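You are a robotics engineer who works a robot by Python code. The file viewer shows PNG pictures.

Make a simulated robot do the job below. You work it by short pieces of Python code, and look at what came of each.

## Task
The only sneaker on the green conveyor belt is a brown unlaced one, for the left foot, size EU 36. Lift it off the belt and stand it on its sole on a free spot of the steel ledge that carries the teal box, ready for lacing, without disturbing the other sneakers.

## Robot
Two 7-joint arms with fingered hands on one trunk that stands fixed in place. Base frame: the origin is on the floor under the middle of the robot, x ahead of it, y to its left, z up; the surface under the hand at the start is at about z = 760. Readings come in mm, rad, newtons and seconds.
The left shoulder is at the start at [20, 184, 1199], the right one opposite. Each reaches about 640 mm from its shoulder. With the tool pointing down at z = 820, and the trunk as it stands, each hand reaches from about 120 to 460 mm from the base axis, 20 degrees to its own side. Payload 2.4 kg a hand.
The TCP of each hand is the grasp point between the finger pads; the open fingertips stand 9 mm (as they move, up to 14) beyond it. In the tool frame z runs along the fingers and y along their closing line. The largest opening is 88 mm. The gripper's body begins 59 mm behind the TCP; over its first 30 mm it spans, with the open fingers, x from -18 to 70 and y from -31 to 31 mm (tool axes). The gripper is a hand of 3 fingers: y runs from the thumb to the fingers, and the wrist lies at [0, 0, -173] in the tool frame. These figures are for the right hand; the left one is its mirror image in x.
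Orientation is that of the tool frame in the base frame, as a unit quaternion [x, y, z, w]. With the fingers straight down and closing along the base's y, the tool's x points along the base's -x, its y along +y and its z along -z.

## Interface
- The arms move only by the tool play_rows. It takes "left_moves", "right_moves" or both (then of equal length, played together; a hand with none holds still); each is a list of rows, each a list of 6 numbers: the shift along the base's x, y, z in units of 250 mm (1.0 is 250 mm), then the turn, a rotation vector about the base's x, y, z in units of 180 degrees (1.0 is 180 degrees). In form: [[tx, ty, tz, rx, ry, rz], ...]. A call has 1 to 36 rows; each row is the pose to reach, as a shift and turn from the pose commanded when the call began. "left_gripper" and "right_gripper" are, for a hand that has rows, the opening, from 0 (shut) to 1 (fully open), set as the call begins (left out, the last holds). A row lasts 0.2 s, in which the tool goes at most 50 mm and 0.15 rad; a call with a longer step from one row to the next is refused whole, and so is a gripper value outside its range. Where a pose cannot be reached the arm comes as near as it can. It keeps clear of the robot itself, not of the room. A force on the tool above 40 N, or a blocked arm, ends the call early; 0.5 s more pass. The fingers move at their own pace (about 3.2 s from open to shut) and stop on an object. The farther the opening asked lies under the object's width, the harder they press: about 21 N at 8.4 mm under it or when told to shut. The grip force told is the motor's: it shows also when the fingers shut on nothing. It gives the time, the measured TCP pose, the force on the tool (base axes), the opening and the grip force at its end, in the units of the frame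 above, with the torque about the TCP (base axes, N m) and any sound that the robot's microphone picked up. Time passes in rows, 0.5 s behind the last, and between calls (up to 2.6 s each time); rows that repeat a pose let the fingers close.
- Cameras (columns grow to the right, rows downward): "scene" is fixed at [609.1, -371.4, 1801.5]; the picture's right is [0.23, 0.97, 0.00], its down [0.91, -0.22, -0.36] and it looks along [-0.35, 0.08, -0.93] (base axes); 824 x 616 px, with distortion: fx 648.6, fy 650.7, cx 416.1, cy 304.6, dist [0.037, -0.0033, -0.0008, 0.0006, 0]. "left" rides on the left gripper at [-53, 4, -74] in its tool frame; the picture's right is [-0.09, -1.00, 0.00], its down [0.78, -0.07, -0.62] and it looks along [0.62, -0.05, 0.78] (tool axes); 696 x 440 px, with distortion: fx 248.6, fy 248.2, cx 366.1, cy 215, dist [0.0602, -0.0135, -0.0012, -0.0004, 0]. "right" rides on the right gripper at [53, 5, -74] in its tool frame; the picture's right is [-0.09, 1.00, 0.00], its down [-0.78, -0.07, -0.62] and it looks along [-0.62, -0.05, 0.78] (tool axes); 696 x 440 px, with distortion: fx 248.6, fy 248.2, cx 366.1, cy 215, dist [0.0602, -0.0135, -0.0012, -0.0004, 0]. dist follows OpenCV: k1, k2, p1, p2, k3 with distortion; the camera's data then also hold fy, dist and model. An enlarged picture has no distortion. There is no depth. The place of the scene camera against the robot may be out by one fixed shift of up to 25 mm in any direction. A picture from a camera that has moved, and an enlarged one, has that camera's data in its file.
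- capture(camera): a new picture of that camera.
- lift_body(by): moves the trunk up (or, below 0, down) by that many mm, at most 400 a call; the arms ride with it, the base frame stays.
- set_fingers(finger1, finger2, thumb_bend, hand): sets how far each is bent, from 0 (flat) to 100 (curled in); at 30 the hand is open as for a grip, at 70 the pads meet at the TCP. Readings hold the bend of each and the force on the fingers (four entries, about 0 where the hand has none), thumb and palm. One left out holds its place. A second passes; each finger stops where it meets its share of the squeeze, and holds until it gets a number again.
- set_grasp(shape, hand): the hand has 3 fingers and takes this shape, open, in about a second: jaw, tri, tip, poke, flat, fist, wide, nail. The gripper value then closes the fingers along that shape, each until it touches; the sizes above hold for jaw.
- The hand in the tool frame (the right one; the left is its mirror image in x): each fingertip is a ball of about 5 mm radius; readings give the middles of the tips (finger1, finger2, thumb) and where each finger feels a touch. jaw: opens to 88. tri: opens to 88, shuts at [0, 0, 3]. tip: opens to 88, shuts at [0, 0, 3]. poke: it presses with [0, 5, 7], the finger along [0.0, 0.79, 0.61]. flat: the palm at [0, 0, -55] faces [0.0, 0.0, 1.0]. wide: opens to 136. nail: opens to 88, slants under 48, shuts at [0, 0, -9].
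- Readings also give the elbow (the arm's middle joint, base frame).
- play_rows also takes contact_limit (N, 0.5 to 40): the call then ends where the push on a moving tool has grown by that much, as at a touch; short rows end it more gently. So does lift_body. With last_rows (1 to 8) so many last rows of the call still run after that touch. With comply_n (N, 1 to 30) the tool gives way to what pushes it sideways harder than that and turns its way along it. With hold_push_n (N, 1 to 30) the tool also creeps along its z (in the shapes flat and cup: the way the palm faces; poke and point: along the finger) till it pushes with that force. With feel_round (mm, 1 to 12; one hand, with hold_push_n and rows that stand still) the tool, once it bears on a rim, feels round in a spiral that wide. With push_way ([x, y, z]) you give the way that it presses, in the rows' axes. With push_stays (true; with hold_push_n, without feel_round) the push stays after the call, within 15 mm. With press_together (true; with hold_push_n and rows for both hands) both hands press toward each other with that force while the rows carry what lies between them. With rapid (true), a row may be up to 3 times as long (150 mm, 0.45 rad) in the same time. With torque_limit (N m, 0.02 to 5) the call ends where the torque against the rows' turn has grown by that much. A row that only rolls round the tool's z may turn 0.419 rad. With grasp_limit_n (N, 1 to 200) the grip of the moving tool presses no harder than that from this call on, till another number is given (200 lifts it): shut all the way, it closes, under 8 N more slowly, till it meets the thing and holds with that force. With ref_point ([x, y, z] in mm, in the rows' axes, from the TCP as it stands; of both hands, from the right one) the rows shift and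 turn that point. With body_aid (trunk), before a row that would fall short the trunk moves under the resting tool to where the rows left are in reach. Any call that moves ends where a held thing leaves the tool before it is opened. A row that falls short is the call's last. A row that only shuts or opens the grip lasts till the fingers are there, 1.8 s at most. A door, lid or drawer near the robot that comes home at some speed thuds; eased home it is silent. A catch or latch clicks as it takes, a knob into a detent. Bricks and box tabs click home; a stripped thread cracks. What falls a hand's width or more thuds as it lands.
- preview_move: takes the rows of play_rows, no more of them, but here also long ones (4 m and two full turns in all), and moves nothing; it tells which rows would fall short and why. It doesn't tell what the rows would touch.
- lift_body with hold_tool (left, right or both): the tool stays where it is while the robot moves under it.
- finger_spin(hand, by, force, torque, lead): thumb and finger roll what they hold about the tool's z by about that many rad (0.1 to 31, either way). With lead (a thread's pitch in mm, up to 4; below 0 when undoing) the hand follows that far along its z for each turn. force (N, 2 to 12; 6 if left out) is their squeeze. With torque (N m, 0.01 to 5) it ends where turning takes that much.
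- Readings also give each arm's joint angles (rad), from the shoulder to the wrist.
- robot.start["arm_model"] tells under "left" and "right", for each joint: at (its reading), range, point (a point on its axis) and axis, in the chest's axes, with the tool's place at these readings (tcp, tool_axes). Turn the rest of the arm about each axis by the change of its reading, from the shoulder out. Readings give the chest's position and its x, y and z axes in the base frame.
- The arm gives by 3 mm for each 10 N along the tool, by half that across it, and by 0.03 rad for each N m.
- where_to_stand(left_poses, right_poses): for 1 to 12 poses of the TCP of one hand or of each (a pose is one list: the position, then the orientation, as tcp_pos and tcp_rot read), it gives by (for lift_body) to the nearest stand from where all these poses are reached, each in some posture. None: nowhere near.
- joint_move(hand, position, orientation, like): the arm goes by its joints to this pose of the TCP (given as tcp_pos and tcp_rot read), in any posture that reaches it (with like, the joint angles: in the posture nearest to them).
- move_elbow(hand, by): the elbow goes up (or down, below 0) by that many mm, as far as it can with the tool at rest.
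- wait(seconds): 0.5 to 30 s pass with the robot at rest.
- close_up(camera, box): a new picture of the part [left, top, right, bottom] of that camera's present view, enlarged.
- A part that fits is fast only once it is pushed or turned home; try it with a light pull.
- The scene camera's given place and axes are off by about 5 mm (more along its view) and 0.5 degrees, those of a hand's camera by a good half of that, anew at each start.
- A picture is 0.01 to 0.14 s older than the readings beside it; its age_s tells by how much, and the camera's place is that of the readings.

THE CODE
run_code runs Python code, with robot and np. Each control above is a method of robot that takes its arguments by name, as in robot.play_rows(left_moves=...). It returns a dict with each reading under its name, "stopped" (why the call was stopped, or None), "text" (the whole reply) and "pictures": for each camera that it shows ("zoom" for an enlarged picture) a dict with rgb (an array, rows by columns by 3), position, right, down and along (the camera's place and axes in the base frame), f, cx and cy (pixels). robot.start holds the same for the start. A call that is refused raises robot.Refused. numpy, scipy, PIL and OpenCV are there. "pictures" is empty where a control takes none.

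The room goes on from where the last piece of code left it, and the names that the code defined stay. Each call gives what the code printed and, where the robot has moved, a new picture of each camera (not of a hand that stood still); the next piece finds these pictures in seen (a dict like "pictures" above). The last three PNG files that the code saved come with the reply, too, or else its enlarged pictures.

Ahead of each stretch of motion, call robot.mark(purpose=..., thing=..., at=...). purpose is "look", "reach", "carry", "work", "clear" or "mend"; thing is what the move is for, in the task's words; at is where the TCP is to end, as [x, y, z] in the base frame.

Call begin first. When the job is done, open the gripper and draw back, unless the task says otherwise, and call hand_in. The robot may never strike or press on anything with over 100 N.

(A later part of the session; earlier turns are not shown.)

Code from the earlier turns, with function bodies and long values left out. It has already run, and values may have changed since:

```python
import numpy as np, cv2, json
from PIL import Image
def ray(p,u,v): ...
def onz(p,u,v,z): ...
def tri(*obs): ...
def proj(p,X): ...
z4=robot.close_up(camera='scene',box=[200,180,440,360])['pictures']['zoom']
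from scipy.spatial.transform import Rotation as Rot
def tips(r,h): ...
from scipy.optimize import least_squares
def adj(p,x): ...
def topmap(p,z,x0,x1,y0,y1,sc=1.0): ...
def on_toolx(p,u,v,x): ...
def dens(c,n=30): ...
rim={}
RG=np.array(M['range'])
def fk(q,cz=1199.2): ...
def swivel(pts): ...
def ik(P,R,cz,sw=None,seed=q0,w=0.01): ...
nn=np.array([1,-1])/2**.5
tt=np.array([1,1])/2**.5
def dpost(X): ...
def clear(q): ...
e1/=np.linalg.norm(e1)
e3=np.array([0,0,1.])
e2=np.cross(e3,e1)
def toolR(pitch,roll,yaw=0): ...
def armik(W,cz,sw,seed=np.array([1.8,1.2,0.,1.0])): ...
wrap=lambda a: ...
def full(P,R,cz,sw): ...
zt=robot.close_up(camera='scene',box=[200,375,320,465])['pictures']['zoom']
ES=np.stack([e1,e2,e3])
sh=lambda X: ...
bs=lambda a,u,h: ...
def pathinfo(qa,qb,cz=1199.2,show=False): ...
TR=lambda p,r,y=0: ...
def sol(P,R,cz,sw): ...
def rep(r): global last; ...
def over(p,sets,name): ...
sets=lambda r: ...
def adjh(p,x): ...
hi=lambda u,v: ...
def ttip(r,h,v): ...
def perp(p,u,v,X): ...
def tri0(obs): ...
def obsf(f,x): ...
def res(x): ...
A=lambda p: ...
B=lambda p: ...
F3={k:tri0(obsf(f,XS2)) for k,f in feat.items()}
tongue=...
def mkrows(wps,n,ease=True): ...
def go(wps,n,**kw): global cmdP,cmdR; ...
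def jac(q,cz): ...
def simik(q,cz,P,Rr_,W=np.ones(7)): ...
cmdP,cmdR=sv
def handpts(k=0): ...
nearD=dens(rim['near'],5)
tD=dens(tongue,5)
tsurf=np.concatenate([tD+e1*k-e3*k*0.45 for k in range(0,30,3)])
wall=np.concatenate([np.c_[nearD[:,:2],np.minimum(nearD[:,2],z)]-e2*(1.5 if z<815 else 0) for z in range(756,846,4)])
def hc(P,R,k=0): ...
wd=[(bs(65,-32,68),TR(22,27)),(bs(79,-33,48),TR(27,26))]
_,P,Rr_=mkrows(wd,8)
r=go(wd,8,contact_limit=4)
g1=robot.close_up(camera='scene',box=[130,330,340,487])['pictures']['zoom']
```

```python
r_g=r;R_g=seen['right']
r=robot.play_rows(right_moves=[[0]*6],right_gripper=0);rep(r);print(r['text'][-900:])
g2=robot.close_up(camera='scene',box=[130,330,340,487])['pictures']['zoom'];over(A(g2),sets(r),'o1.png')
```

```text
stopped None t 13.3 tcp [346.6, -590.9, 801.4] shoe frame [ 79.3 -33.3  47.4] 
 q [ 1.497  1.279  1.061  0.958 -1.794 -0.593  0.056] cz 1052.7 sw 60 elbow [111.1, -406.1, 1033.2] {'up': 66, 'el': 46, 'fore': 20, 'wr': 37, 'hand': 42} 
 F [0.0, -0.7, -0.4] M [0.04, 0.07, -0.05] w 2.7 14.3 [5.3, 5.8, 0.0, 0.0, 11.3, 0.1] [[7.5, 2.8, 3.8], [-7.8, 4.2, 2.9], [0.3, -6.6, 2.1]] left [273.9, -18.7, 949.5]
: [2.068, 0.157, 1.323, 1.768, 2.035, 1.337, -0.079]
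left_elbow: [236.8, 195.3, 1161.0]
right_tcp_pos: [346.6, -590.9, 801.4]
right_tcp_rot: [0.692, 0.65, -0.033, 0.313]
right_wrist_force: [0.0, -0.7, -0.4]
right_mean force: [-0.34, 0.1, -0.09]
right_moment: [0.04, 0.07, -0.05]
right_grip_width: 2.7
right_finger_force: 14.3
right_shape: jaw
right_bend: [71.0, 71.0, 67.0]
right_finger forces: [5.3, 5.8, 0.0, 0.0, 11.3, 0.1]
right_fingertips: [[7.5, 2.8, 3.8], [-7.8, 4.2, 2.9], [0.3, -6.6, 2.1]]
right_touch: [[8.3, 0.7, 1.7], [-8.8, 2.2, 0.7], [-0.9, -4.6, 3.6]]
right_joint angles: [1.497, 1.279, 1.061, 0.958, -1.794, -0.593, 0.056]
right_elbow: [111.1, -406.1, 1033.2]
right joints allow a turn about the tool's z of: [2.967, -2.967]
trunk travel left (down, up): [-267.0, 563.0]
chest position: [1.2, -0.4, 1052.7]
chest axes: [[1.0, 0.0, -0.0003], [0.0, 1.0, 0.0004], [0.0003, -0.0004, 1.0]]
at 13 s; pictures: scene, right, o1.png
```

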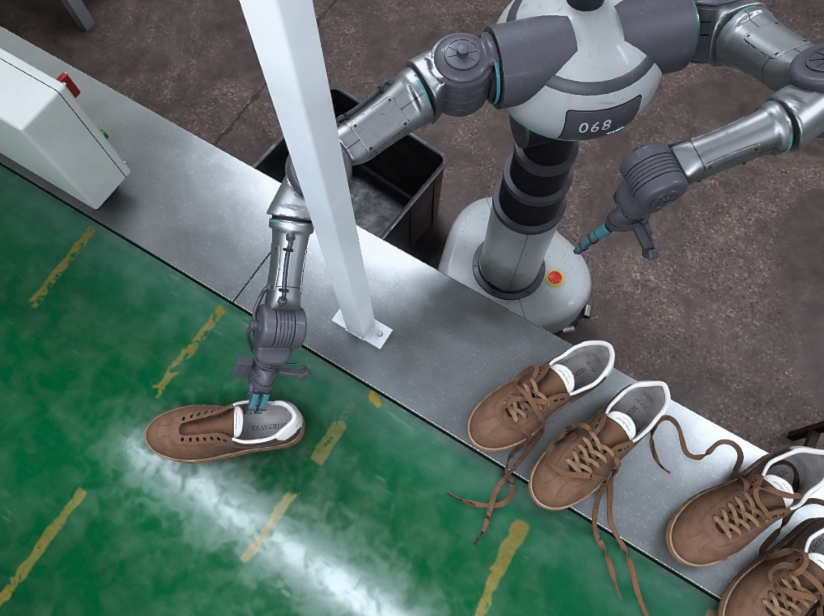

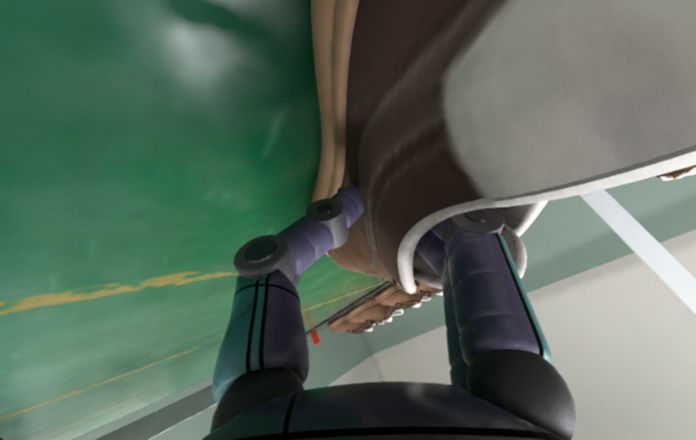

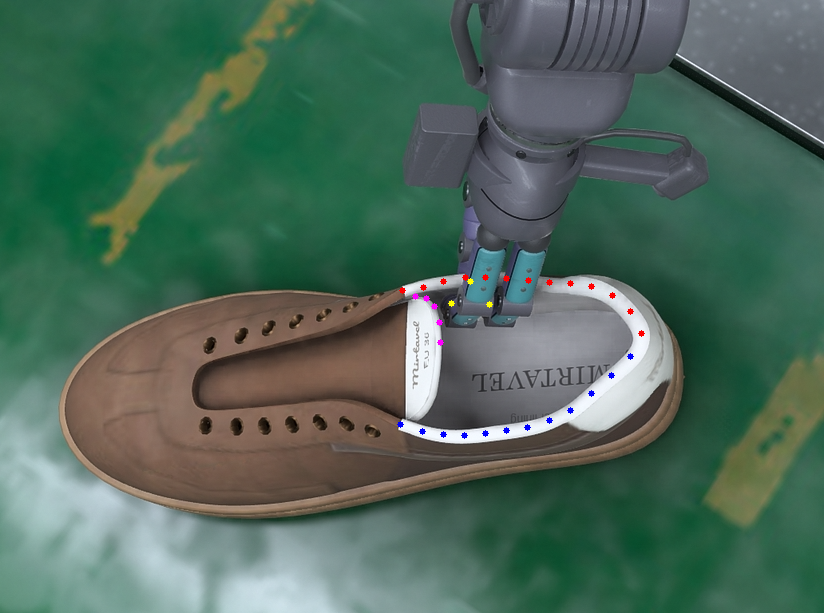

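```python
r_c=r;R_c=seen['right']
outl=dens(np.array([(248,-2),(235,-26),(207,-40),(165,-44),(139,-41),(108,-35),(77,-34),(46,-35),(24,-31),(8,-18),(0,-1),(10,17),(36,29),(77,32),(119,37),(168,44),(201,39),(231,25),(248,-2)],float),4)
nt=lambda X:np.stack([np.atleast_2d(X)[:,:2]@nn,np.atleast_2d(X)[:,:2]@tt],1)
print('edges n,t',nt([onz(A(z4),u,v,760) for u,v in[(0,345),(445,612),(258,0),(823,314),(116,414),(362,85)]]),'plate',nt([onz(A(z4),u,v,764) for u,v in[(451,477),(659,509),(616,574)]]))
def margins(n,t,hd):
    c=n*nn+t*tt;f=np.array([np.cos(np.radians(hd)),np.sin(np.radians(hd))]);l=np.array([-f[1],f[0]])
    X=nt(c+np.outer(outl[:,0]-124,f)+np.outer(outl[:,1],l))
    return np.array([X[:,0].min()-300,531-X[:,0].max(),X[:,1].min()+319,np.hypot(np.maximum(abs(X[:,0]-455)-20,0),np.maximum(abs(X[:,1]+108)-50,0)).min()])
for hd in(-100,-90,-80,-70,-60,-50):
    b=max(((margins(n,t,hd).min(),n,t) for n in range(380,440,2) for t in range(-270,-180,2)));print(hd,b,margins(b[1],b[2],hd))
HD0=np.degrees(np.arctan2(e1[1],e1[0]));C0=bs(124,0,2)
def place_pose(n,t,hd,dz):
    Rz=Rot.from_euler('z',hd-HD0,degrees=True).as_matrix();c=np.r_[n*nn+t*tt,760+dz]
    return c+Rz@(GP-C0),Rz@GR
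GP,GR=cmdP.copy(),cmdR.copy()
for up in(0,50,90):
  for hd in(-100,-85):
    Pp,Rp_=place_pose(410,-218,hd,0);cmdP=GP+[0,0,up]
    hgt=max(up,50)
    w_=[(GP+[-30,0,hgt],GR),(np.array([170,-555,GP[2]+hgt]),GR),(Pp+[0,-20,35],Rp_),(Pp,Rp_)]
    _,P,Rr_=mkrows(w_,16);qs=simik(r['right_joint angles'],1052.7+up,P,Rr_)
    print(up,hd,Pp.round())
    for q in qs[1::3]+[qs[-1]]:print('  ',q.round(2),round(swivel(fk(q)[2])),fk(q,1052.7+up)[2][3].round(),clear(q))
cmdP=GP.copy()
```

```text
edges n,t [[ 533.483 -391.919]
 [ 532.139 -119.361]
 [ 300.224 -398.967]
 [ 300.42   -43.18 ]
 [ 532.861 -318.627]
 [ 313.872 -320.864]] plate [[ 473.823 -154.731]
 [ 434.269  -57.869]
 [ 473.478  -57.95 ]]
-100 (np.float64(15.248642991936606), 398, -196) [15.249 51.149 17.161 15.881]
-90 (np.float64(15.247691321002549), 410, -206) [15.248 27.662 16.126 15.887]
-80 (np.float64(11.011320352301937), 418, -212) [12.654 11.011 22.035 18.301]
-70 (np.float64(3.19521614571471), 416, -200) [ 3.195  3.463 47.67   9.945]
-60 (np.float64(-4.257164369639327), 416, -186) [-4.034 -4.257 72.881  0.   ]
-50 (np.float64(-8.353831077880955), 416, -224) [-7.615 -8.354 47.594 26.002]
0 -100 [ 111. -394.  806.]
   [ 1.66  1.43  1.1   1.14 -1.92 -0.75  0.04] 71 [  78. -418. 1046.] {'up': 99, 'el': 79, 'fore': 31, 'wr': 32, 'hand': 37}
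   [ 1.74  1.73  1.17  1.48 -2.08 -0.88  0.04] 81 [   7. -424. 1040.] {'up': 167, 'el': 150, 'fore': 45, 'wr': 32, 'hand': 37}
   [ 1.7   2.17  1.26  1.89 -2.19 -0.93  0.01] 86 [ -92. -396. 1031.] {'up': 232, 'el': 247, 'fore': 91, 'wr': 78, 'hand': 72}
   [ 1.66  2.47  1.22  2.35 -2.38 -1.02  0.17] 86 [-151. -352. 1028.] {'up': 248, 'el': 309, 'fore': 115, 'wr': 102, 'hand': 74}
   [ 1.7   2.61  1.03  2.65 -2.64 -1.15  0.33] 86 [-170. -326. 1015.] {'up': 248, 'el': 333, 'fore': 144, 'wr': 131, 'hand': 60}
   [ 1.79  2.61  0.79  2.62 -2.86 -1.15  0.37] 87 [-168. -320.  992.] {'up': 248, 'el': 332, 'fore': 151, 'wr': 138, 'hand': 60}
0 -85 [  99. -402.  806.]
   [ 1.67  1.44  1.11  1.15 -1.92 -0.76  0.04] 71 [  76. -418. 1047.] {'up': 100, 'el': 80, 'fore': 31, 'wr': 32, 'hand': 37}
   [ 1.74  1.77  1.18  1.51 -2.09 -0.89  0.04] 82 [  -0. -423. 1039.] {'up': 173, 'el': 157, 'fore': 47, 'wr': 34, 'hand': 39}
   [ 1.69  2.2   1.27  1.93 -2.19 -0.93 -0.  ] 86 [ -99. -392. 1031.] {'up': 235, 'el': 255, 'fore': 95, 'wr': 82, 'hand': 74}
   [ 1.61  2.55  1.24  2.31 -2.24 -0.85 -0.1 ] 83 [-164. -338. 1038.] {'up': 248, 'el': 324, 'fore': 138, 'wr': 125, 'hand': 83}
   [ 1.59  2.74  1.12  2.54 -2.37 -0.81 -0.14] 81 [-190. -300. 1038.] {'up': 248, 'el': 357, 'fore': 166, 'wr': 153, 'hand': 73}
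   [ 1.71  2.77  0.91  2.53 -2.58 -0.83 -0.12] 83 [-191. -290. 1006.] {'up': 248, 'el': 360, 'fore': 170, 'wr': 157, 'hand': 72}
50 -100 [ 111. -394.  806.]
   [ 1.55  1.43  1.05  1.15 -1.94 -0.61  0.14] 63 [  76. -418. 1089.] {'up': 101, 'el': 81, 'fore': 35, 'wr': 29, 'hand': 34}
   [ 1.58  1.78  1.09  1.52 -2.19 -0.67  0.23] 69 [  -5. -423. 1091.] {'up': 177, 'el': 162, 'fore': 59, 'wr': 46, 'hand': 51}
   [ 1.55  2.1   1.1   1.86 -2.36 -0.69  0.27] 71 [ -81. -402. 1094.] {'up': 227, 'el': 237, 'fore': 95, 'wr': 82, 'hand': 74}
   [ 1.58  2.38  0.98  2.29 -2.68 -0.86  0.46] 73 [-137. -365. 1086.] {'up': 247, 'el': 294, 'fore': 118, 'wr': 105, 'hand': 71}
   [ 1.67  2.47  0.75  2.51 -2.95 -1.03  0.57] 75 [-154. -346. 1066.] {'up': 248, 'el': 313, 'fore': 145, 'wr': 132, 'hand': 60}
   [ 1.8   2.48  0.53  2.45 -3.11 -1.04  0.61] 76 [-150. -342. 1040.] {'up': 248, 'el': 310, 'fore': 151, 'wr': 138, 'hand': 60}
50 -85 [  99. -402.  806.]
   [ 1.55  1.44  1.05  1.16 -1.95 -0.61  0.15] 63 [  74. -418. 1089.] {'up': 103, 'el': 83, 'fore': 36, 'wr': 29, 'hand': 34}
   [ 1.58  1.8   1.09  1.55 -2.2  -0.67  0.23] 69 [ -12. -422. 1091.] {'up': 182, 'el': 169, 'fore': 62, 'wr': 49, 'hand': 53}
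   [ 1.53  2.14  1.11  1.89 -2.36 -0.67  0.24] 70 [ -89. -398. 1096.] {'up': 231, 'el': 245, 'fore': 101, 'wr': 88, 'hand': 77}
   [ 1.5   2.44  1.01  2.24 -2.59 -0.64  0.23] 68 [-148. -356. 1101.] {'up': 248, 'el': 306, 'fore': 141, 'wr': 128, 'hand': 81}
   [ 1.54  2.58  0.85  2.42 -2.78 -0.65  0.2 ] 67 [-172. -328. 1091.] {'up': 248, 'el': 334, 'fore': 166, 'wr': 153, 'hand': 73}
   [ 1.7   2.61  0.66  2.38 -2.94 -0.68  0.2 ] 71 [-174. -319. 1057.] {'up': 248, 'el': 337, 'fore': 170, 'wr': 157, 'hand': 72}
90 -100 [ 111. -394.  806.]
   [ 1.55  1.44  1.05  1.15 -1.94 -0.61  0.14] 63 [  75. -418. 1129.] {'up': 102, 'el': 82, 'fore': 35, 'wr': 29, 'hand': 34}
   [ 1.58  1.79  1.09  1.53 -2.19 -0.67  0.23] 69 [  -8. -423. 1131.] {'up': 179, 'el': 165, 'fore': 60, 'wr': 47, 'hand': 52}
   [ 1.55  2.11  1.1   1.87 -2.37 -0.69  0.27] 71 [ -83. -401. 1134.] {'up': 228, 'el': 239, 'fore': 95, 'wr': 82, 'hand': 74}
   [ 1.64  2.36  0.88  2.25 -2.76 -0.84  0.49] 72 [-134. -367. 1116.] {'up': 246, 'el': 291, 'fore': 119, 'wr': 106, 'hand': 71}
   [ 1.82  2.47  0.54  2.37 -3.09 -0.98  0.6 ] 75 [-147. -344. 1078.] {'up': 248, 'el': 307, 'fore': 145, 'wr': 132, 'hand': 60}
   [ 1.94  2.5   0.37  2.29 -3.23 -0.98  0.62] 77 [-144. -334. 1053.] {'up': 248, 'el': 306, 'fore': 151, 'wr': 138, 'hand': 60}
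90 -85 [  99. -402.  806.]
   [ 1.55  1.44  1.05  1.16 -1.95 -0.61  0.15] 63 [  73. -419. 1129.] {'up': 104, 'el': 84, 'fore': 36, 'wr': 29, 'hand': 34}
   [ 1.58  1.82  1.09  1.56 -2.21 -0.67  0.23] 70 [ -15. -422. 1131.] {'up': 184, 'el': 171, 'fore': 63, 'wr': 50, 'hand': 53}
   [ 1.53  2.15  1.1   1.9  -2.37 -0.67  0.25] 70 [ -91. -397. 1136.] {'up': 232, 'el': 247, 'fore': 102, 'wr': 89, 'hand': 78}
   [ 1.56  2.42  0.91  2.2  -2.67 -0.62  0.26] 68 [-145. -358. 1128.] {'up': 248, 'el': 303, 'fore': 142, 'wr': 129, 'hand': 82}
   [ 1.7   2.56  0.66  2.29 -2.93 -0.62  0.23] 68 [-166. -329. 1098.] {'up': 248, 'el': 328, 'fore': 166, 'wr': 153, 'hand': 73}
   [ 1.84  2.61  0.5   2.22 -3.06 -0.63  0.22] 72 [-166. -316. 1068.] {'up': 248, 'el': 331, 'fore': 170, 'wr': 157, 'hand': 72}
at 13 s; pictures: none, as the robot has not moved
```

```python
def sol2(P,R,cz,sw,seed):
    def f(q):
        p,r_,pts,_=fk(q,cz);return list(p-P)+list(200*Rot.from_matrix(r_@R.T).as_rotvec())+[swivel(pts)-sw]
    return least_squares(f,seed).x
for hd,n_,t_ in((-90,410,-215),(-85,413,-220),(-80,416,-224)):
  Pp,Rp_=place_pose(n_,t_,hd,0);print(hd,Pp.round(),margins(n_,t_,hd))
  for cz in(1100,1130,1160):
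    q=np.array([1.7,2.61,0.66,2.38,-2.94,-0.68,0.2])
    for sw in(75,60,50,40,30,20):
        q=sol2(Pp,Rp_,cz,sw,q);print('  ',cz,sw,q.round(2),round(min((q-RG[:,0]).min(),(RG[:,1]-q).min()),2))
```

```text
-90 [ 105. -397.  806.] [15.248 27.662  7.126 23.347]
   1100 75 [ 1.75  2.6   0.63  2.42 -3.   -0.82  0.3 ] -0.13
   1100 60 [ 1.58  2.41  0.62  2.42 -3.16 -0.81  0.65] -0.3
   1100 50 [ 1.45  2.28  0.64  2.42 -3.27 -0.82  0.88] -0.41
   1100 40 [ 1.29  2.16  0.69  2.42 -3.38 -0.85  1.1 ] -0.51
   1100 30 [ 1.08  2.04  0.8   2.42 -3.46 -0.9   1.31] -0.6
   1100 20 [ 0.77  1.94  1.    2.42 -3.53 -0.96  1.51] -0.67
   1130 75 [ 1.85  2.6   0.5   2.31 -3.1  -0.78  0.33] -0.23
   1130 60 [ 1.71  2.39  0.46  2.31 -3.26 -0.78  0.68] -0.4
   1130 50 [ 1.61  2.26  0.45  2.31 -3.36 -0.81  0.91] -0.49
   1130 40 [ 1.49  2.12  0.47  2.31 -3.44 -0.85  1.12] -0.58
   1130 30 [ 1.33  1.98  0.53  2.31 -3.51 -0.91  1.32] -0.65
   1130 20 [ 1.07  1.85  0.7   2.31 -3.56 -0.97  1.51] -0.7
   1160 75 [ 1.94  2.6   0.4   2.19 -3.19 -0.72  0.37] -0.32
   1160 60 [ 1.84  2.39  0.32  2.19 -3.34 -0.75  0.72] -0.48
   1160 50 [ 1.77  2.24  0.28  2.19 -3.43 -0.79  0.94] -0.57
   1160 40 [ 1.7   2.1   0.25  2.19 -3.5  -0.84  1.15] -0.64
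   1160 30 [ 1.62  1.95  0.23  2.19 -3.56 -0.9   1.34] -0.7
   1160 20 [ 1.51  1.81  0.25  2.19 -3.59 -0.97  1.52] -0.73
-85 [ 100. -406.  806.] [12.569 19.964  7.733 26.951]
   1100 75 [ 1.74  2.66  0.69  2.37 -2.85 -0.7   0.08] -0.09
   1100 60 [ 1.56  2.47  0.67  2.37 -3.08 -0.65  0.48] -0.22
   1100 50 [ 1.43  2.35  0.68  2.37 -3.25 -0.66  0.75] -0.38
   1100 40 [ 1.28  2.23  0.72  2.37 -3.4  -0.69  1.01] -0.54
   1100 30 [ 1.09  2.12  0.79  2.37 -3.53 -0.74  1.26] -0.67
   1100 20 [ 0.84  2.02  0.94  2.37 -3.63 -0.81  1.47] -0.77
   1130 75 [ 1.83  2.65  0.57  2.26 -2.96 -0.65  0.11] -0.09
   1130 60 [ 1.68  2.45  0.53  2.26 -3.19 -0.63  0.52] -0.33
   1130 50 [ 1.58  2.32  0.51  2.26 -3.34 -0.65  0.79] -0.48
   1130 40 [ 1.46  2.19  0.52  2.26 -3.47 -0.7   1.04] -0.61
   1130 30 [ 1.31  2.06  0.56  2.26 -3.58 -0.76  1.27] -0.72
   1130 20 [ 1.1   1.93  0.67  2.26 -3.66 -0.83  1.47] -0.8
   1160 75 [ 1.92  2.64  0.47  2.14 -3.05 -0.6   0.15] -0.19
   1160 60 [ 1.81  2.44  0.39  2.14 -3.29 -0.6   0.57] -0.42
   1160 50 [ 1.73  2.3   0.35  2.14 -3.43 -0.64  0.83] -0.56
   1160 40 [ 1.65  2.17  0.32  2.14 -3.54 -0.69  1.08] -0.68
   1160 30 [ 1.56  2.02  0.31  2.14 -3.63 -0.76  1.29] -0.77
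   1160 20 [ 1.44  1.88  0.33  2.14 -3.69 -0.84  1.48] -0.83
-80 [  95. -414.  806.] [10.654 13.011 10.035 29.991]
   1100 75 [ 1.73  2.69  0.74  2.31 -2.67 -0.6  -0.16] -0.12
   1100 60 [ 1.55  2.51  0.71  2.31 -2.96 -0.52  0.29] -0.1
   1100 50 [ 1.42  2.4   0.72  2.31 -3.2  -0.51  0.62] -0.34
   1100 40 [ 1.27  2.28  0.74  2.31 -3.42 -0.54  0.95] -0.56
   1100 30 [ 1.09  2.17  0.8   2.31 -3.61 -0.6   1.24] -0.74
   1100 20 [ 0.87  2.07  0.91  2.31 -3.74 -0.68  1.47] -0.88
   1130 75 [ 1.82  2.67  0.63  2.21 -2.77 -0.55 -0.13] -0.11
   1130 60 [ 1.67  2.49  0.58  2.21 -3.08 -0.5   0.34] -0.22
   1130 50 [ 1.56  2.36  0.56  2.21 -3.31 -0.51  0.68] -0.44
   1130 40 [ 1.44  2.23  0.56  2.21 -3.5  -0.55  0.98] -0.64
   1130 30 [ 1.29  2.11  0.59  2.21 -3.66 -0.62  1.25] -0.8
   1130 20 [ 1.1   1.99  0.68  2.21 -3.76 -0.7   1.47] -0.9
   1160 75 [ 1.91  2.67  0.53  2.09 -2.86 -0.5  -0.11] -0.1
   1160 60 [ 1.79  2.47  0.45  2.09 -3.19 -0.47  0.4 ] -0.33
   1160 50 [ 1.7   2.34  0.41  2.09 -3.41 -0.49  0.73] -0.55
   1160 40 [ 1.62  2.21  0.38  2.09 -3.59 -0.55  1.03] -0.72
   1160 30 [ 1.52  2.07  0.36  2.09 -3.71 -0.62  1.27] -0.85
   1160 20 [ 1.39  1.94  0.38  2.09 -3.79 -0.71  1.48] -0.93
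at 13 s; pictures: none, as the robot has not moved
```

```python
for hd,n_ in ((-115,430),(-100,425),(-90,416),(-80,416),(-70,416)):
  for t_ in(-230,-250,-270):
    Pp,Rp_=place_pose(n_,t_,hd,0);out=[]
    for cz in(1010,1053,1090):
        q=np.array([1.7,2.61,0.9,2.38,-2.6,-0.8,0.]);b=[]
        for sw in(110,100,90,80,70,60,50):
            q=sol2(Pp,Rp_,cz,sw,q);b.append((round(float(min((q-RG[:,0]).min(),(RG[:,1]-q).min())),2),sw))
        out.append((cz,max(b)))
    print(hd,n_,t_,margins(n_,t_,hd).round(),Pp.round(),out)
```

```text
-115 430 -230 [ 67.  38. -28.   0.] [ 131. -412.  806.] [(1010, (-0.14, 110)), (1053, (-0.04, 110)), (1090, (-0.1, 70))]
-115 430 -250 [ 67.  38. -48.   8.] [ 116. -426.  806.] [(1010, (-0.11, 110)), (1053, (-0.01, 100)), (1090, (-0.09, 100))]
-115 430 -270 [ 67.  38. -68.  19.] [ 102. -440.  806.] [(1010, (-0.07, 100)), (1053, (0.03, 80)), (1090, (-0.05, 90))]
-100 425 -230 [ 42.  24. -17.  19.] [ 113. -413.  806.] [(1010, (-0.14, 100)), (1053, (-0.04, 80)), (1090, (-0.08, 90))]
-100 425 -250 [ 42.  24. -37.  31.] [  99. -427.  806.] [(1010, (-0.09, 80)), (1053, (0.01, 70)), (1090, (-0.03, 80))]
-100 425 -270 [ 42.  24. -57.  43.] [  85. -441.  806.] [(1010, (-0.03, 60)), (1053, (-0.0, 60)), (1090, (-0.05, 70))]
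-90 416 -230 [21. 22. -8. 31.] [  99. -412.  806.] [(1010, (-0.11, 70)), (1053, (-0.04, 70)), (1090, (-0.07, 70))]
-90 416 -250 [ 21.  22. -28.  47.] [  84. -426.  806.] [(1010, (-0.04, 50)), (1053, (-0.01, 60)), (1090, (-0.07, 70))]
-90 416 -270 [ 21.  22. -48.  62.] [  70. -440.  806.] [(1010, (-0.08, 50)), (1053, (-0.07, 60)), (1090, (-0.04, 60))]
-80 416 -230 [11. 13.  4. 35.] [  91. -418.  806.] [(1010, (-0.05, 50)), (1053, (-0.03, 60)), (1090, (-0.02, 60))]
-80 416 -250 [ 11.  13. -16.  53.] [  77. -432.  806.] [(1010, (-0.09, 50)), (1053, (-0.01, 50)), (1090, (-0.02, 60))]
-80 416 -270 [ 11.  13. -36.  70.] [  63. -446.  806.] [(1010, (-0.12, 50)), (1053, (-0.03, 50)), (1090, (-0.06, 60))]
-70 416 -230 [ 3.  3. 18. 37.] [  85. -426.  806.] [(1010, (-0.08, 50)), (1053, (0.03, 50)), (1090, (-0.01, 60))]
-70 416 -250 [ 3.  3. -2. 56.] [  71. -440.  806.] [(1010, (-0.11, 50)), (1053, (-0.01, 50)), (1090, (0.06, 50))]
-70 416 -270 [  3.   3. -22.  75.] [  57. -454.  806.] [(1010, (-0.12, 50)), (1053, (-0.03, 50)), (1090, (0.03, 50))]
at 13 s; pictures: none, as the robot has not moved
```

```python
mg=lambda q:round(float(min((q-RG[:,0]).min(),(RG[:,1]-q).min())),2)
for hd,n_,t_ in ((-100,425,-240),(-85,416,-230),(-70,416,-240),(-135,365,-215)):
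    Pp,Rp_=place_pose(n_,t_,hd,0);print(hd,margins(n_,t_,hd).round(),Pp.round(),(Pp-173*Rp_[:,2]).round())
    for cz in(1053,1100,1150,1200,1260,1320):
        b1=[];b2=[]
        for sw in range(-90,150,10):
            a,w,w2,e=full(Pp,Rp_,cz,sw)
            if e>1:continue
            c=min(clear(np.r_[a,w]).values())
            if c<20:continue
            if mg(np.r_[a,w2])>0.03:b2.append((sw,mg(np.r_[a,w2]),round(float(w2[0]),1)))
            if mg(np.r_[a,w])>0.03:b1.append((sw,mg(np.r_[a,w]),round(float(w[0]),1)))
        print('  ',cz,'neg',b2,'pos',b1)
```

```text
-100 [ 42.  24. -27.  24.] [ 106. -420.  806.] [  44. -337.  945.]
   1053 neg [] pos []
   1100 neg [(-20, 0.09, 2.8), (-10, 0.07, 2.8), (0, 0.05, 2.8)] pos [(-90, 0.13, -0.2), (-80, 0.13, -0.2), (-20, 0.13, -0.4), (-10, 0.13, -0.4), (0, 0.13, -0.3), (40, 0.13, -0.1), (50, 0.13, -0.0), (60, 0.13, 0.0), (70, 0.13, 0.1)]
   1150 neg [(-10, 0.04, 2.8), (0, 0.04, 2.8)] pos [(-90, 0.32, -0.1), (-80, 0.32, -0.1), (-20, 0.32, -0.3), (-10, 0.32, -0.3), (0, 0.32, -0.3), (20, 0.32, -0.3), (30, 0.32, -0.3), (40, 0.32, -0.2), (50, 0.32, -0.2), (60, 0.28, -0.1), (70, 0.14, -0.1)]
   1200 neg [(0, 0.05, 2.8), (10, 0.06, 2.8), (30, 0.05, 2.8)] pos [(-90, 0.55, 0.0), (-80, 0.55, -0.0), (-70, 0.55, -0.1), (-20, 0.55, -0.3), (-10, 0.55, -0.3), (0, 0.55, -0.3), (10, 0.55, -0.3), (30, 0.55, -0.3), (40, 0.55, -0.3), (50, 0.41, -0.3), (60, 0.27, -0.2), (70, 0.13, -0.2)]
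   1260 neg [(0, 0.06, 2.8), (10, 0.1, 2.8), (20, 0.12, 2.7), (30, 0.14, 2.7)] pos [(-90, 0.61, 0.1), (-80, 0.72, 0.1), (-70, 0.83, 0.0), (-60, 0.83, -0.0), (-50, 0.84, -0.1), (-40, 0.86, -0.2), (-30, 0.87, -0.2), (-20, 0.87, -0.3), (-10, 0.87, -0.3), (0, 0.87, -0.3), (10, 0.87, -0.4), (20, 0.52, -0.4), (30, 0.17, -0.4)]
   1320 neg [(-10, 0.04, 2.8), (0, 0.1, 2.8), (10, 0.16, 2.7), (20, 0.21, 2.7), (30, 0.25, 2.6), (40, 0.19, 2.6)] pos [(-90, 0.63, 0.2), (-80, 0.73, 0.2), (-70, 0.82, 0.1), (-60, 0.92, 0.0), (-50, 1.02, -0.1), (-40, 1.03, -0.1), (-30, 1.05, -0.2), (-20, 1.07, -0.3), (-10, 1.1, -0.3), (0, 1.14, -0.4), (10, 0.98, -0.4), (20, 0.69, -0.5), (30, 0.43, -0.5), (40, 0.19, -0.6)]
-85 [16. 17. -2. 33.] [  95. -415.  806.] [  13. -351.  945.]
   1053 neg [] pos []
   1100 neg [(-30, 0.17, 2.5), (-20, 0.17, 2.5), (-10, 0.15, 2.5)] pos [(-90, 0.17, -0.4), (-30, 0.17, -0.7), (-20, 0.17, -0.7), (-10, 0.15, -0.7), (40, 0.17, -0.3), (50, 0.17, -0.1), (60, 0.07, 0.1)]
   1150 neg [(-40, 0.29, 2.6), (-30, 0.33, 2.5), (-20, 0.35, 2.5), (-10, 0.36, 2.5), (10, 0.33, 2.5), (20, 0.28, 2.6), (30, 0.21, 2.7), (40, 0.1, 2.8)] pos [(-90, 0.35, -0.2), (-40, 0.36, -0.6), (-30, 0.36, -0.6), (-20, 0.36, -0.6), (-10, 0.36, -0.6), (10, 0.36, -0.6), (20, 0.36, -0.6), (30, 0.36, -0.5), (40, 0.36, -0.4), (50, 0.24, -0.2), (60, 0.1, -0.1)]
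   1200 neg [(-40, 0.23, 2.6), (-30, 0.28, 2.6), (-20, 0.32, 2.5), (-10, 0.35, 2.5), (0, 0.36, 2.5), (10, 0.36, 2.5), (20, 0.34, 2.5), (30, 0.3, 2.6), (40, 0.23, 2.6), (50, 0.11, 2.7)] pos [(-90, 0.48, -0.1), (-80, 0.5, -0.2), (-40, 0.58, -0.5), (-30, 0.58, -0.6), (-20, 0.58, -0.6), (-10, 0.58, -0.6), (0, 0.47, -0.6), (10, 0.58, -0.6), (20, 0.58, -0.6), (30, 0.52, -0.6), (40, 0.38, -0.5), (50, 0.25, -0.4), (60, 0.11, -0.2)]
   1260 neg [(-60, 0.04, 2.8), (-50, 0.12, 2.7), (-40, 0.19, 2.7), (-30, 0.26, 2.6), (-20, 0.31, 2.5), (-10, 0.36, 2.5), (0, 0.4, 2.5), (10, 0.41, 2.4), (20, 0.08, 2.4), (40, 0.33, 2.5), (50, 0.21, 2.5), (60, 0.09, 2.6)] pos [(-90, 0.65, -0.1), (-80, 0.67, -0.2), (-70, 0.7, -0.2), (-60, 0.73, -0.3), (-50, 0.78, -0.4), (-40, 0.83, -0.5), (-30, 0.89, -0.5), (-20, 0.91, -0.6), (-10, 0.91, -0.6), (0, 0.85, -0.7), (10, 0.41, -0.7), (20, 0.08, -0.7), (40, 0.33, -0.7), (50, 0.21, -0.6), (60, 0.09, -0.5)]
   1320 neg [(-50, 0.1, 2.8), (-40, 0.19, 2.7), (-30, 0.27, 2.6), (-20, 0.35, 2.5), (-10, 0.43, 2.4), (0, 0.5, 2.4), (10, 0.56, 2.3), (20, 0.37, 2.2), (30, 0.14, 2.2)] pos [(-90, 0.78, -0.0), (-80, 0.87, -0.1), (-70, 0.9, -0.2), (-60, 0.93, -0.3), (-50, 0.96, -0.4), (-40, 1.0, -0.5), (-30, 1.05, -0.5), (-20, 1.11, -0.6), (-10, 1.15, -0.7), (0, 0.91, -0.8), (10, 0.63, -0.8), (20, 0.37, -0.9), (30, 0.14, -1.0)]
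-70 [ 3.  3.  8. 47.] [  78. -433.  806.] [ -17. -392.  945.]
   1053 neg [(-40, 0.22, 2.0), (-30, 0.22, 2.0), (-20, 0.11, 2.0)] pos [(-40, 0.22, -1.1), (-30, 0.22, -1.2), (-20, 0.11, -1.2)]
   1100 neg [(-50, 0.35, 2.2), (-40, 0.35, 2.1), (-30, 0.35, 2.1), (-20, 0.19, 2.1), (30, 0.3, 2.3), (40, 0.13, 2.7)] pos [(-50, 0.35, -1.0), (-40, 0.35, -1.0), (-30, 0.35, -1.1), (-20, 0.19, -1.1), (30, 0.3, -0.8), (40, 0.2, -0.4)]
   1150 neg [(-50, 0.53, 2.3), (-40, 0.53, 2.2), (-30, 0.53, 2.2), (-20, 0.47, 2.1), (10, 0.53, 2.1), (20, 0.51, 2.1), (30, 0.39, 2.2), (40, 0.27, 2.5)] pos [(-50, 0.53, -0.9), (-40, 0.53, -0.9), (-30, 0.53, -1.0), (-20, 0.47, -1.0), (10, 0.53, -1.1), (20, 0.51, -1.0), (30, 0.39, -0.9), (40, 0.27, -0.6), (50, 0.15, -0.0)]
   1200 neg [(-90, 0.14, 2.7), (-80, 0.25, 2.6), (-70, 0.35, 2.5), (-60, 0.44, 2.4), (-50, 0.52, 2.3), (-40, 0.59, 2.3), (-30, 0.66, 2.2), (-20, 0.71, 2.1), (-10, 0.68, 2.1), (0, 0.74, 2.1), (10, 0.68, 2.0), (20, 0.55, 2.0), (30, 0.42, 2.1), (40, 0.3, 2.2), (50, 0.15, 2.7), (60, 0.05, -2.7)] pos [(-90, 0.39, -0.4), (-80, 0.45, -0.5), (-70, 0.53, -0.6), (-60, 0.62, -0.7), (-50, 0.71, -0.8), (-40, 0.74, -0.9), (-30, 0.74, -0.9), (-20, 0.74, -1.0), (-10, 0.68, -1.0), (0, 0.74, -1.1), (10, 0.68, -1.1), (20, 0.55, -1.1), (30, 0.42, -1.0), (40, 0.3, -0.9), (50, 0.17, -0.4), (60, 0.05, 0.4)]
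   1260 neg [(-90, 0.07, 2.8), (-80, 0.18, 2.7), (-70, 0.28, 2.6), (-60, 0.38, 2.5), (-50, 0.48, 2.4), (-40, 0.56, 2.3), (-30, 0.65, 2.2), (-20, 0.73, 2.1), (-10, 0.8, 2.1), (0, 0.43, 2.0), (10, 0.09, 1.9), (20, 0.48, 1.9), (30, 0.38, 1.8), (40, 0.27, 1.8), (50, 0.16, 1.7)] pos [(-90, 0.58, -0.3), (-80, 0.62, -0.5), (-70, 0.68, -0.6), (-60, 0.75, -0.7), (-50, 0.83, -0.8), (-40, 0.91, -0.8), (-30, 1.0, -0.9), (-20, 1.07, -1.0), (-10, 0.88, -1.1), (0, 0.43, -1.2), (10, 0.09, -1.2), (20, 0.48, -1.3), (30, 0.38, -1.3), (40, 0.27, -1.4), (50, 0.16, -1.4)]
   1320 neg [(-80, 0.15, 2.7), (-70, 0.26, 2.6), (-60, 0.36, 2.5), (-50, 0.44, 2.4), (-40, 0.51, 2.3), (-30, 0.57, 2.1), (-20, 0.63, 2.0), (-10, 0.67, 1.9), (0, 0.68, 1.8), (10, 0.43, 1.6), (20, 0.2, 1.5), (40, 0.16, 1.1), (50, 0.09, 0.7)] pos [(-90, 0.83, -0.3), (-80, 0.86, -0.4), (-70, 0.9, -0.5), (-60, 0.94, -0.7), (-50, 0.94, -0.8), (-40, 0.94, -0.9), (-30, 0.94, -1.0), (-20, 0.94, -1.1), (-10, 0.94, -1.2), (0, 0.68, -1.4), (10, 0.43, -1.5), (20, 0.2, -1.6), (40, 0.16, -2.1), (50, 0.09, -2.4)]
-135 [ 21. 122. -20.  39.] [ 115. -355.  806.] [ 111. -251.  945.]
   1053 neg [] pos []
   1100 neg [] pos []
   1150 neg [(-50, 0.07, -2.8), (-40, 0.14, -2.7), (-30, 0.07, -2.7), (30, 0.17, -2.7), (40, 0.13, -2.7), (50, 0.07, -2.8)] pos [(-60, 0.15, 0.3), (-50, 0.2, 0.4), (-40, 0.2, 0.4), (-30, 0.2, 0.5), (-20, 0.2, 0.5), (30, 0.2, 0.5), (40, 0.2, 0.4), (50, 0.2, 0.4), (60, 0.2, 0.3), (70, 0.13, 0.2), (90, 0.2, 0.1), (100, 0.2, -0.0), (110, 0.12, -0.1)]
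   1200 neg [(-60, 0.11, -2.7), (-50, 0.19, -2.7), (-40, 0.19, -2.6), (30, 0.13, -2.7), (40, 0.08, -2.8)] pos [(-70, 0.06, 0.3), (-60, 0.18, 0.4), (-50, 0.32, 0.5), (-40, 0.44, 0.5), (-30, 0.44, 0.5), (-20, 0.44, 0.6), (30, 0.44, 0.4), (40, 0.44, 0.4), (50, 0.44, 0.3), (60, 0.44, 0.2), (70, 0.36, 0.1), (80, 0.06, 0.1), (110, 0.07, -0.2)]
   1260 neg [(-70, 0.12, -2.7), (-60, 0.23, -2.6), (-50, 0.24, -2.5), (-40, 0.07, -2.5), (-10, 0.09, -2.5), (0, 0.22, -2.6), (20, 0.17, -2.7), (30, 0.11, -2.8), (40, 0.04, -2.8)] pos [(-70, 0.12, 0.5), (-60, 0.23, 0.6), (-50, 0.35, 0.6), (-40, 0.47, 0.6), (-30, 0.6, 0.6), (-20, 0.73, 0.6), (-10, 0.76, 0.6), (0, 0.76, 0.6), (20, 0.76, 0.5), (30, 0.73, 0.4), (40, 0.68, 0.3), (50, 0.65, 0.2), (60, 0.62, 0.2), (70, 0.51, 0.1), (80, 0.25, -0.0)]
   1320 neg [(-90, 0.05, -2.6), (-80, 0.12, -2.4), (-70, 0.2, -2.3), (-60, 0.15, -2.3), (-20, 0.1, -2.4), (-10, 0.21, -2.5), (0, 0.33, -2.5), (10, 0.26, -2.6), (20, 0.19, -2.7), (30, 0.11, -2.8)] pos [(-90, 0.05, 0.6), (-80, 0.12, 0.7), (-70, 0.2, 0.8), (-60, 0.29, 0.8), (-50, 0.39, 0.8), (-40, 0.49, 0.8), (-30, 0.6, 0.8), (-20, 0.7, 0.7), (-10, 0.8, 0.7), (0, 0.9, 0.6), (10, 1.0, 0.5), (20, 0.94, 0.5), (30, 0.9, 0.4), (40, 0.86, 0.3), (50, 0.83, 0.2), (60, 0.81, 0.1), (70, 0.61, 0.0), (80, 0.39, -0.0), (90, 0.18, -0.1)]
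at 13 s; pictures: none, as the robot has not moved
```

```python
cmdP,cmdR=GP.copy(),GR.copy()
Pp,Rp_=place_pose(416,-232,-78,0)
robot.mark(purpose='carry',thing='brown unlaced sneaker to the free spot on the steel ledge',at=Pp.round().tolist())
r=go([(GP+[-1,-1,15],GR),(GP+[-10,-5,38],GR)],6);print(r['text'][-800:])
g3=robot.close_up(camera='scene',box=[110,320,330,485])['pictures']['zoom'];Image.fromarray(g3['rgb']).save('o1.png')
```

```text
stopped None t 15.0 tcp [338.1, -595.4, 840.2] shoe frame [ 85.2 -40.9  86.2] 
 q [ 1.66   1.388  1.086  1.07  -1.854 -0.733 -0.007] cz 1052.7 sw 70 elbow [86.9, -415.3, 1047.4] {'up': 89, 'el': 69, 'fore': 31, 'wr': 39, 'hand': 44} 
 F [0.1, 0.1, -2.3] M [0.08, 0.1, 0.0] w 2.3 21.6 [9.6, 10.8, 0.1, 0.0, 19.2, 0.1] [[7.5, 2.8, 3.8], [-8.5, 4.3, 4.2], [-0.3, -6.3, 3.0]] left [274.0, -18.7, 949.5]
{'right_touch': [[8.1, 1.0, 1.9], [-7.6, 3.6, 2.6], [0.0, -4.2, 3.3]], "right joints allow a turn about the tool's z of": [2.967, -2.967]}
_elbow: [236.8, 195.3, 1161.0]
right_tcp_pos: [338.1, -595.4, 840.2]
right_tcp_rot: [0.692, 0.65, -0.033, 0.312]
right_wrist_force: [0.1, 0.1, -2.3]
right_moment: [0.08, 0.1, 0.0]
right_grip_width: 2.3
right_finger_force: 21.6
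right_shape: jaw
right_bend: [72.0, 70.0, 68.0]
right_finger forces: [9.6, 10.8, 0.1, 0.0, 19.2, 0.1]
right_fingertips: [[7.5, 2.8, 3.8], [-8.5, 4.3, 4.2], [-0.3, -6.3, 3.0]]
right_touch: [[8.1, 1.0, 1.9], [-7.6, 3.6, 2.6], [0.0, -4.2, 3.3]]
right_joint angles: [1.66, 1.388, 1.086, 1.07, -1.854, -0.733, -0.007]
right_elbow: [86.9, -415.3, 1047.4]
right joints allow a turn about the tool's z of: [2.967, -2.967]
trunk travel left (down, up): [-267.0, 563.0]
chest position: [1.3, -0.4, 1052.7]
chest axes: [[1.0, 0.0, -0.0004], [0.0, 1.0, 0.0004], [0.0004, -0.0004, 1.0]]
at 15 s; pictures: scene, right, o1.png
```

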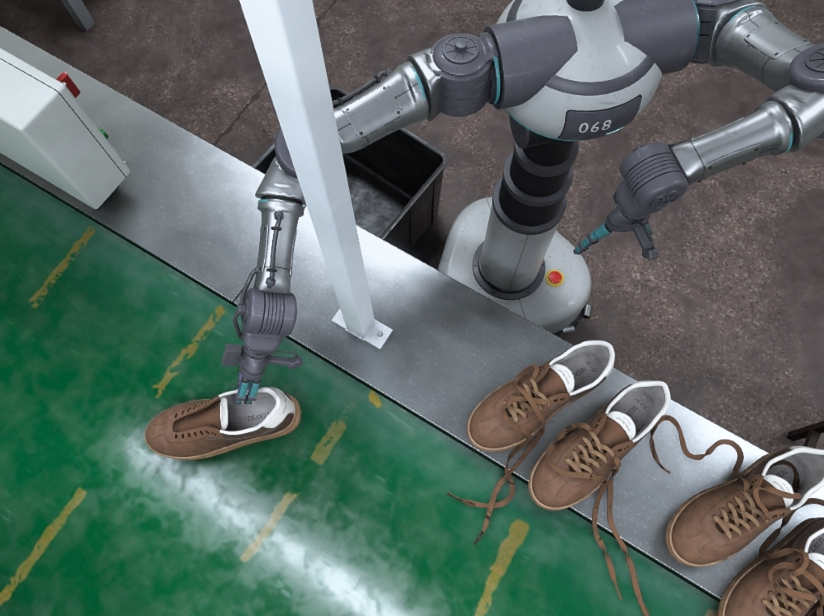

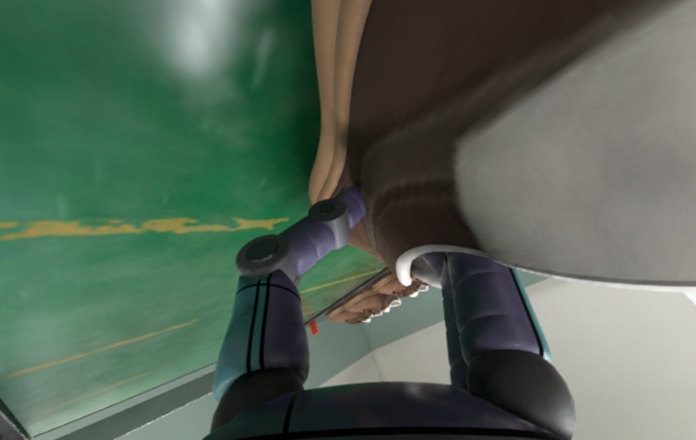

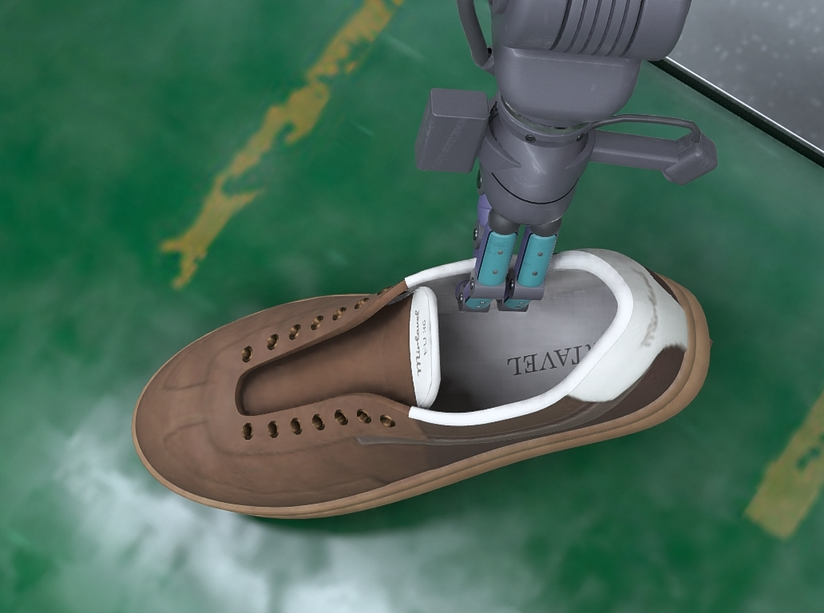

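```python
r_l=r;R_l=seen['right']
# extra model points: heel patch corner at the far rim, and the rim's heel end
mp={k:sh(v) for k,v in F3.items() if k in('cn','cf','ef','en','e7n','e7f')}
mp['patch']=sh(onz(A(zt),517,428,754+75.5))
PIN=sh(GP+GR@[0,-1.5,2.5])+[0,-0.7,0]
rimS=sh(np.concatenate([dens(rim['near'],8),dens(np.r_[rim['near'][-1:],rim['far'][::-1]],8)]))
def fitpose(obs,pin=None,rimobs=None,x0=np.zeros(6)):
    def X(x,p):return Rot.from_rotvec(x[3:]).apply((np.array(p)-PIN)@ES)+x[:3]
    def f(x):
        o=[]
        for k,p,u,v in obs:o+=list(perp(p,u,v,X(x,mp[k])))
        if pin is not None:o+=list((x[:3]-pin)/3)
        if rimobs:
            RR=X(x,rimS)
            for p,u,v in rimobs:
                o_,d=ray(p,u,v);D=RR-o_;o.append(np.linalg.norm(D-np.outer(D@d,d),axis=1).min())
        return o
    o=least_squares(f,np.r_[pin if pin is not None else x0[:3],x0[3:]],x_scale=[1,1,1,.01,.01,.01]);x=o.x
    Rw=Rot.from_rotvec(x[3:]).as_matrix()@ES.T
    print('res',abs(o.fun).max().round(2),'pin',x[:3].round(1),'yaw,pitch(toe down +),roll(far up +)',Rot.from_matrix(Rw).as_euler('ZYX',degrees=True).round(1))
    return x,(lambda p:X(x,p)),Rw
Ag=A(g3)
x,XF,Rw=fitpose([('cn',Ag,406,282),('cf',Ag,411,412),('ef',Ag,387,421),('e7n',Ag,248,353),('e7f',Ag,248,431),('patch',Ag,568,395),('cn',B(R_l),407,281)],ttip(r,'right',[0,-1.5,2.5]),[(Ag,625,300),(Ag,607,340),(Ag,604,268)])
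sole=np.c_[outl,np.full(len(outl),2.)];print(np.c_[outl[::4],XF(sole)[::4]].round(1))
```

```text
res 1.31 pin [ 338.  -596.3  835.8] yaw,pitch(toe down +),roll(far up +) [-96.6  10.8   1. ]
[[ 248.    -2.   352.5 -755.7  762.3]
 [ 235.   -26.   330.1 -740.2  764.3]
 [ 207.   -40.   319.4 -711.2  769.3]
 [ 165.   -44.   320.2 -669.7  777.1]
 [ 139.   -41.   326.1 -644.7  782. ]
 [ 108.   -35.   335.6 -615.2  787.9]
 [  77.   -34.   340.1 -585.   793.7]
 [  46.   -35.   342.6 -554.7  799.5]
 [  24.   -31.   349.1 -533.7  803.7]
 [   8.   -18.   363.8 -519.6  806.9]
 [   0.    -1.   381.6 -513.8  808.7]
 [  10.    17.   398.3 -525.7  807.2]
 [  36.    29.   407.3 -552.5  802.5]
 [  77.    32.   405.6 -592.9  794.9]
 [ 119.    37.   405.8 -634.4  787.1]
 [ 168.    44.   407.2 -683.1  778.1]
 [ 201.    39.   398.5 -714.7  771.8]
 [ 231.    25.   381.2 -742.3  766. ]]
at 15 s; pictures: none, as the robot has not moved
```

```python
c=robot.capture(camera='right');p=c['pictures']['right'];print(c.get('time'),np.abs(cv2.GaussianBlur(p['rgb'],(7,7),0).astype(int)-cv2.GaussianBlur(R_l['rgb'],(7,7),0)).max())
def carry(hd,n_,t_,dz=40):
    Pp,Rp_=place_pose(n_,t_,hd,0);Rm=lambda k:Rot.from_euler('z',k*(hd-HD0),degrees=True).as_matrix()@GR
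    return [(np.array([300,-603,868.]),Rm(0)),(np.array([200,-585,875.]),Rm(0.25)),(np.array([115,-520,872.]),Rm(0.75)),(Pp+[0,-8,dz],Rp_)],Pp,Rp_
for hd,n_,t_ in((-100,428,-250),(-90,420,-235),(-85,418,-232),(-80,418,-232),(-76,418,-232),(-72,418,-232),(-76,418,-244)):
    w_,Pp,Rp_=carry(hd,n_,t_)
    rows,P,Rr_=mkrows(w_+[(Pp,Rp_)],24);qs=simik(r['right_joint angles'],1052.7,P,Rr_)
    print(hd,n_,t_,margins(n_,t_,hd).round(),Pp.round(),qs[-1].round(2),min(min(clear(q).values()) for q in qs));print('   ',robot.preview_move(right_moves=rows)['text'])
```

```text
None 9
-100 428 -250 [ 45.  21. -37.  28.] [ 101. -429.  806.] [ 1.86  2.72  0.92  2.5  -2.67 -1.07  0.11] 36
    right hand would fall short: row 20, 21, 22 (row 20: joint 2, 4 at its end (1 is at the shoulder); short by 14.0 mm and 0.0 rad; another posture of the arm reaches the last pose; with body_aid the robot looks for a place from which the rows are in reach)
right fingertips at the last pose, as now bent (base frame): [[106.0, -424.0, 801.0], [106.0, -438.0, 808.0], [95.0, -431.0, 802.0]]
-90 420 -235 [ 25.  18. -13.  33.] [  98. -418.  806.] [ 1.85  2.82  0.95  2.5  -2.54 -0.95 -0.19] 36
    right hand would fall short: row 20, 21, 22 (row 20: joint 2, 4 at its end (1 is at the shoulder); short by 12.0 mm and 0.0 rad; another posture of the arm reaches the last pose; with body_aid the robot looks for a place from which the rows are in reach)
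right fingertips at the last pose, as now bent (base frame): [[102.0, -412.0, 801.0], [104.0, -426.0, 808.0], [92.0, -420.0, 802.0]]
-85 418 -232 [18. 15. -4. 34.] [  95. -418.  806.] [ 1.84  2.85  0.98  2.47 -2.43 -0.89 -0.36] 37
    right hand would fall short: row 21 (row 21: joint 2, 4 at its end (1 is at the shoulder); short by 10.0 mm and 0.0 rad; another posture of the arm reaches the last pose; with body_aid the robot looks for a place from which the rows are in reach)
right fingertips at the last pose, as now bent (base frame): [[98.0, -411.0, 801.0], [102.0, -425.0, 808.0], [89.0, -420.0, 802.0]]
-80 418 -232 [13. 11.  2. 36.] [  91. -421.  806.] [ 1.82  2.86  1.01  2.42 -2.29 -0.83 -0.54] 37
    every row is in reach
right fingertips at the last pose, as now bent (base frame): [[94.0, -414.0, 801.0], [99.0, -428.0, 808.0], [86.0, -424.0, 802.0]]
-76 418 -232 [ 9.  8.  8. 37.] [  89. -424.  806.] [ 1.81  2.87  1.04  2.38 -2.17 -0.79 -0.7 ] 37
    every row is in reach
right fingertips at the last pose, as now bent (base frame): [[91.0, -417.0, 801.0], [97.0, -430.0, 808.0], [84.0, -427.0, 802.0]]
-72 418 -232 [ 6.  3. 13. 38.] [  86. -427.  806.] [ 1.8   2.86  1.06  2.34 -2.05 -0.78 -0.85] 37
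    every row is in reach
right fingertips at the last pose, as now bent (base frame): [[88.0, -420.0, 801.0], [95.0, -432.0, 808.0], [82.0, -431.0, 802.0]]
-76 418 -244 [ 9.  8. -4. 48.] [  80. -432.  806.] [ 1.79  2.88  1.06  2.34 -2.1  -0.77 -0.77] 37
    right hand would fall short: row 20, 21 (row 20: joint 2, 5 at its end (1 is at the shoulder); short by 14.0 mm and 0.017 rad; another posture of the arm reaches the last pose; with body_aid the robot looks for a place from which the rows are in reach)
right fingertips at the last pose, as now bent (base frame): [[82.0, -425.0, 801.0], [88.0, -438.0, 808.0], [75.0, -436.0, 802.0]]
at 15 s; pictures: scene
```

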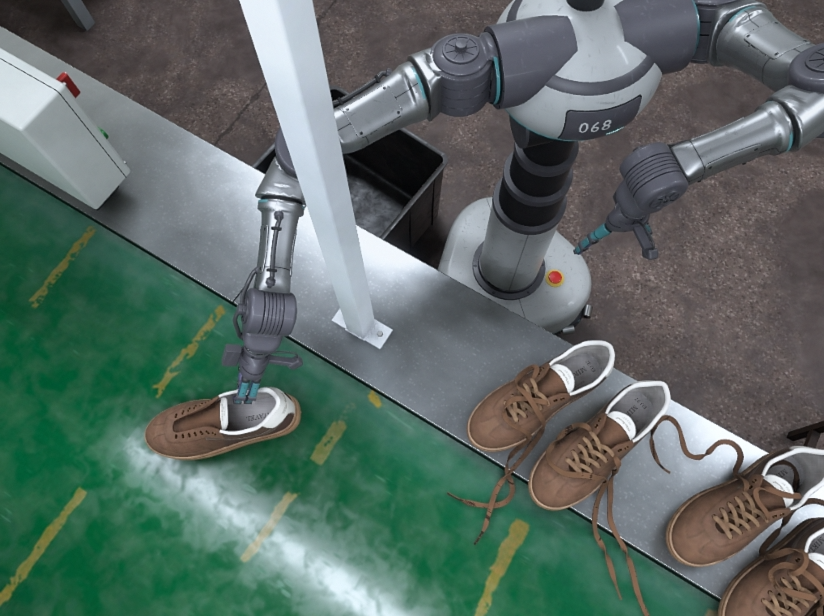

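```python
w_,Pp,Rp_=carry(-81,418,-230);w_[-1]=(Pp+[-2,-18,50],Rp_)
rows,P,Rr_=mkrows(w_,20);pv=robot.preview_move(right_moves=rows)['text'];print(pv)
so=(XF(sole)-np.array(r['right_tcp_pos']))@GR
print([(round(dpost(P[i]+Rr_[i].apply(so)).min()),round((P[i]+Rr_[i].apply(so))[:,2].min())) for i in range(20)])
if pv.startswith('every'):
    r=go(w_,20)
    g4=robot.close_up(camera='scene',box=[200,150,440,330])['pictures']['zoom'];Image.fromarray(g4['rgb']).save('o1.png')
```

```text
every row is in reach
right fingertips at the last pose, as now bent (base frame): [[94.0, -430.0, 851.0], [99.0, -444.0, 858.0], [86.0, -440.0, 852.0]]
[(146, 770), (141, 780), (135, 788), (125, 791), (114, 793), (103, 795), (91, 796), (81, 797), (76, 797), (74, 797), (73, 796), (75, 796), (76, 795), (75, 794), (74, 792), (71, 790), (71, 787), (71, 783), (70, 781), (67, 778)]
stopped None t 19.7 tcp [92.6, -438.3, 854.2] shoe frame [ -27.3 -309.7  100.2] 
 q [ 0.902  2.557  1.265  2.452 -2.878 -0.305  0.656] cz 1054.7 sw 42 elbow [-131.0, -338.0, 1166.2] {'up': 248, 'el': 291, 'fore': 173, 'wr': 160, 'hand': 85} 
 F [0.1, -0.1, -3.1] M [0.12, 0.1, -0.01] w 2.2 20.7 [9.1, 12.0, 0.0, 0.1, 19.8, 0.0] [[7.5, 2.8, 3.8], [-7.8, 5.1, 3.0], [-0.3, -6.3, 3.0]] left [273.7, -18.6, 949.5]
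{'right_touch': [[7.7, 1.2, 2.1], [-7.7, 2.3, 2.3], [-0.4, -3.8, 2.8]], "right joints allow a turn about the tool's z of": [0.0, 0.0]}
at 20 s; pictures: scene, right, o1.png
```

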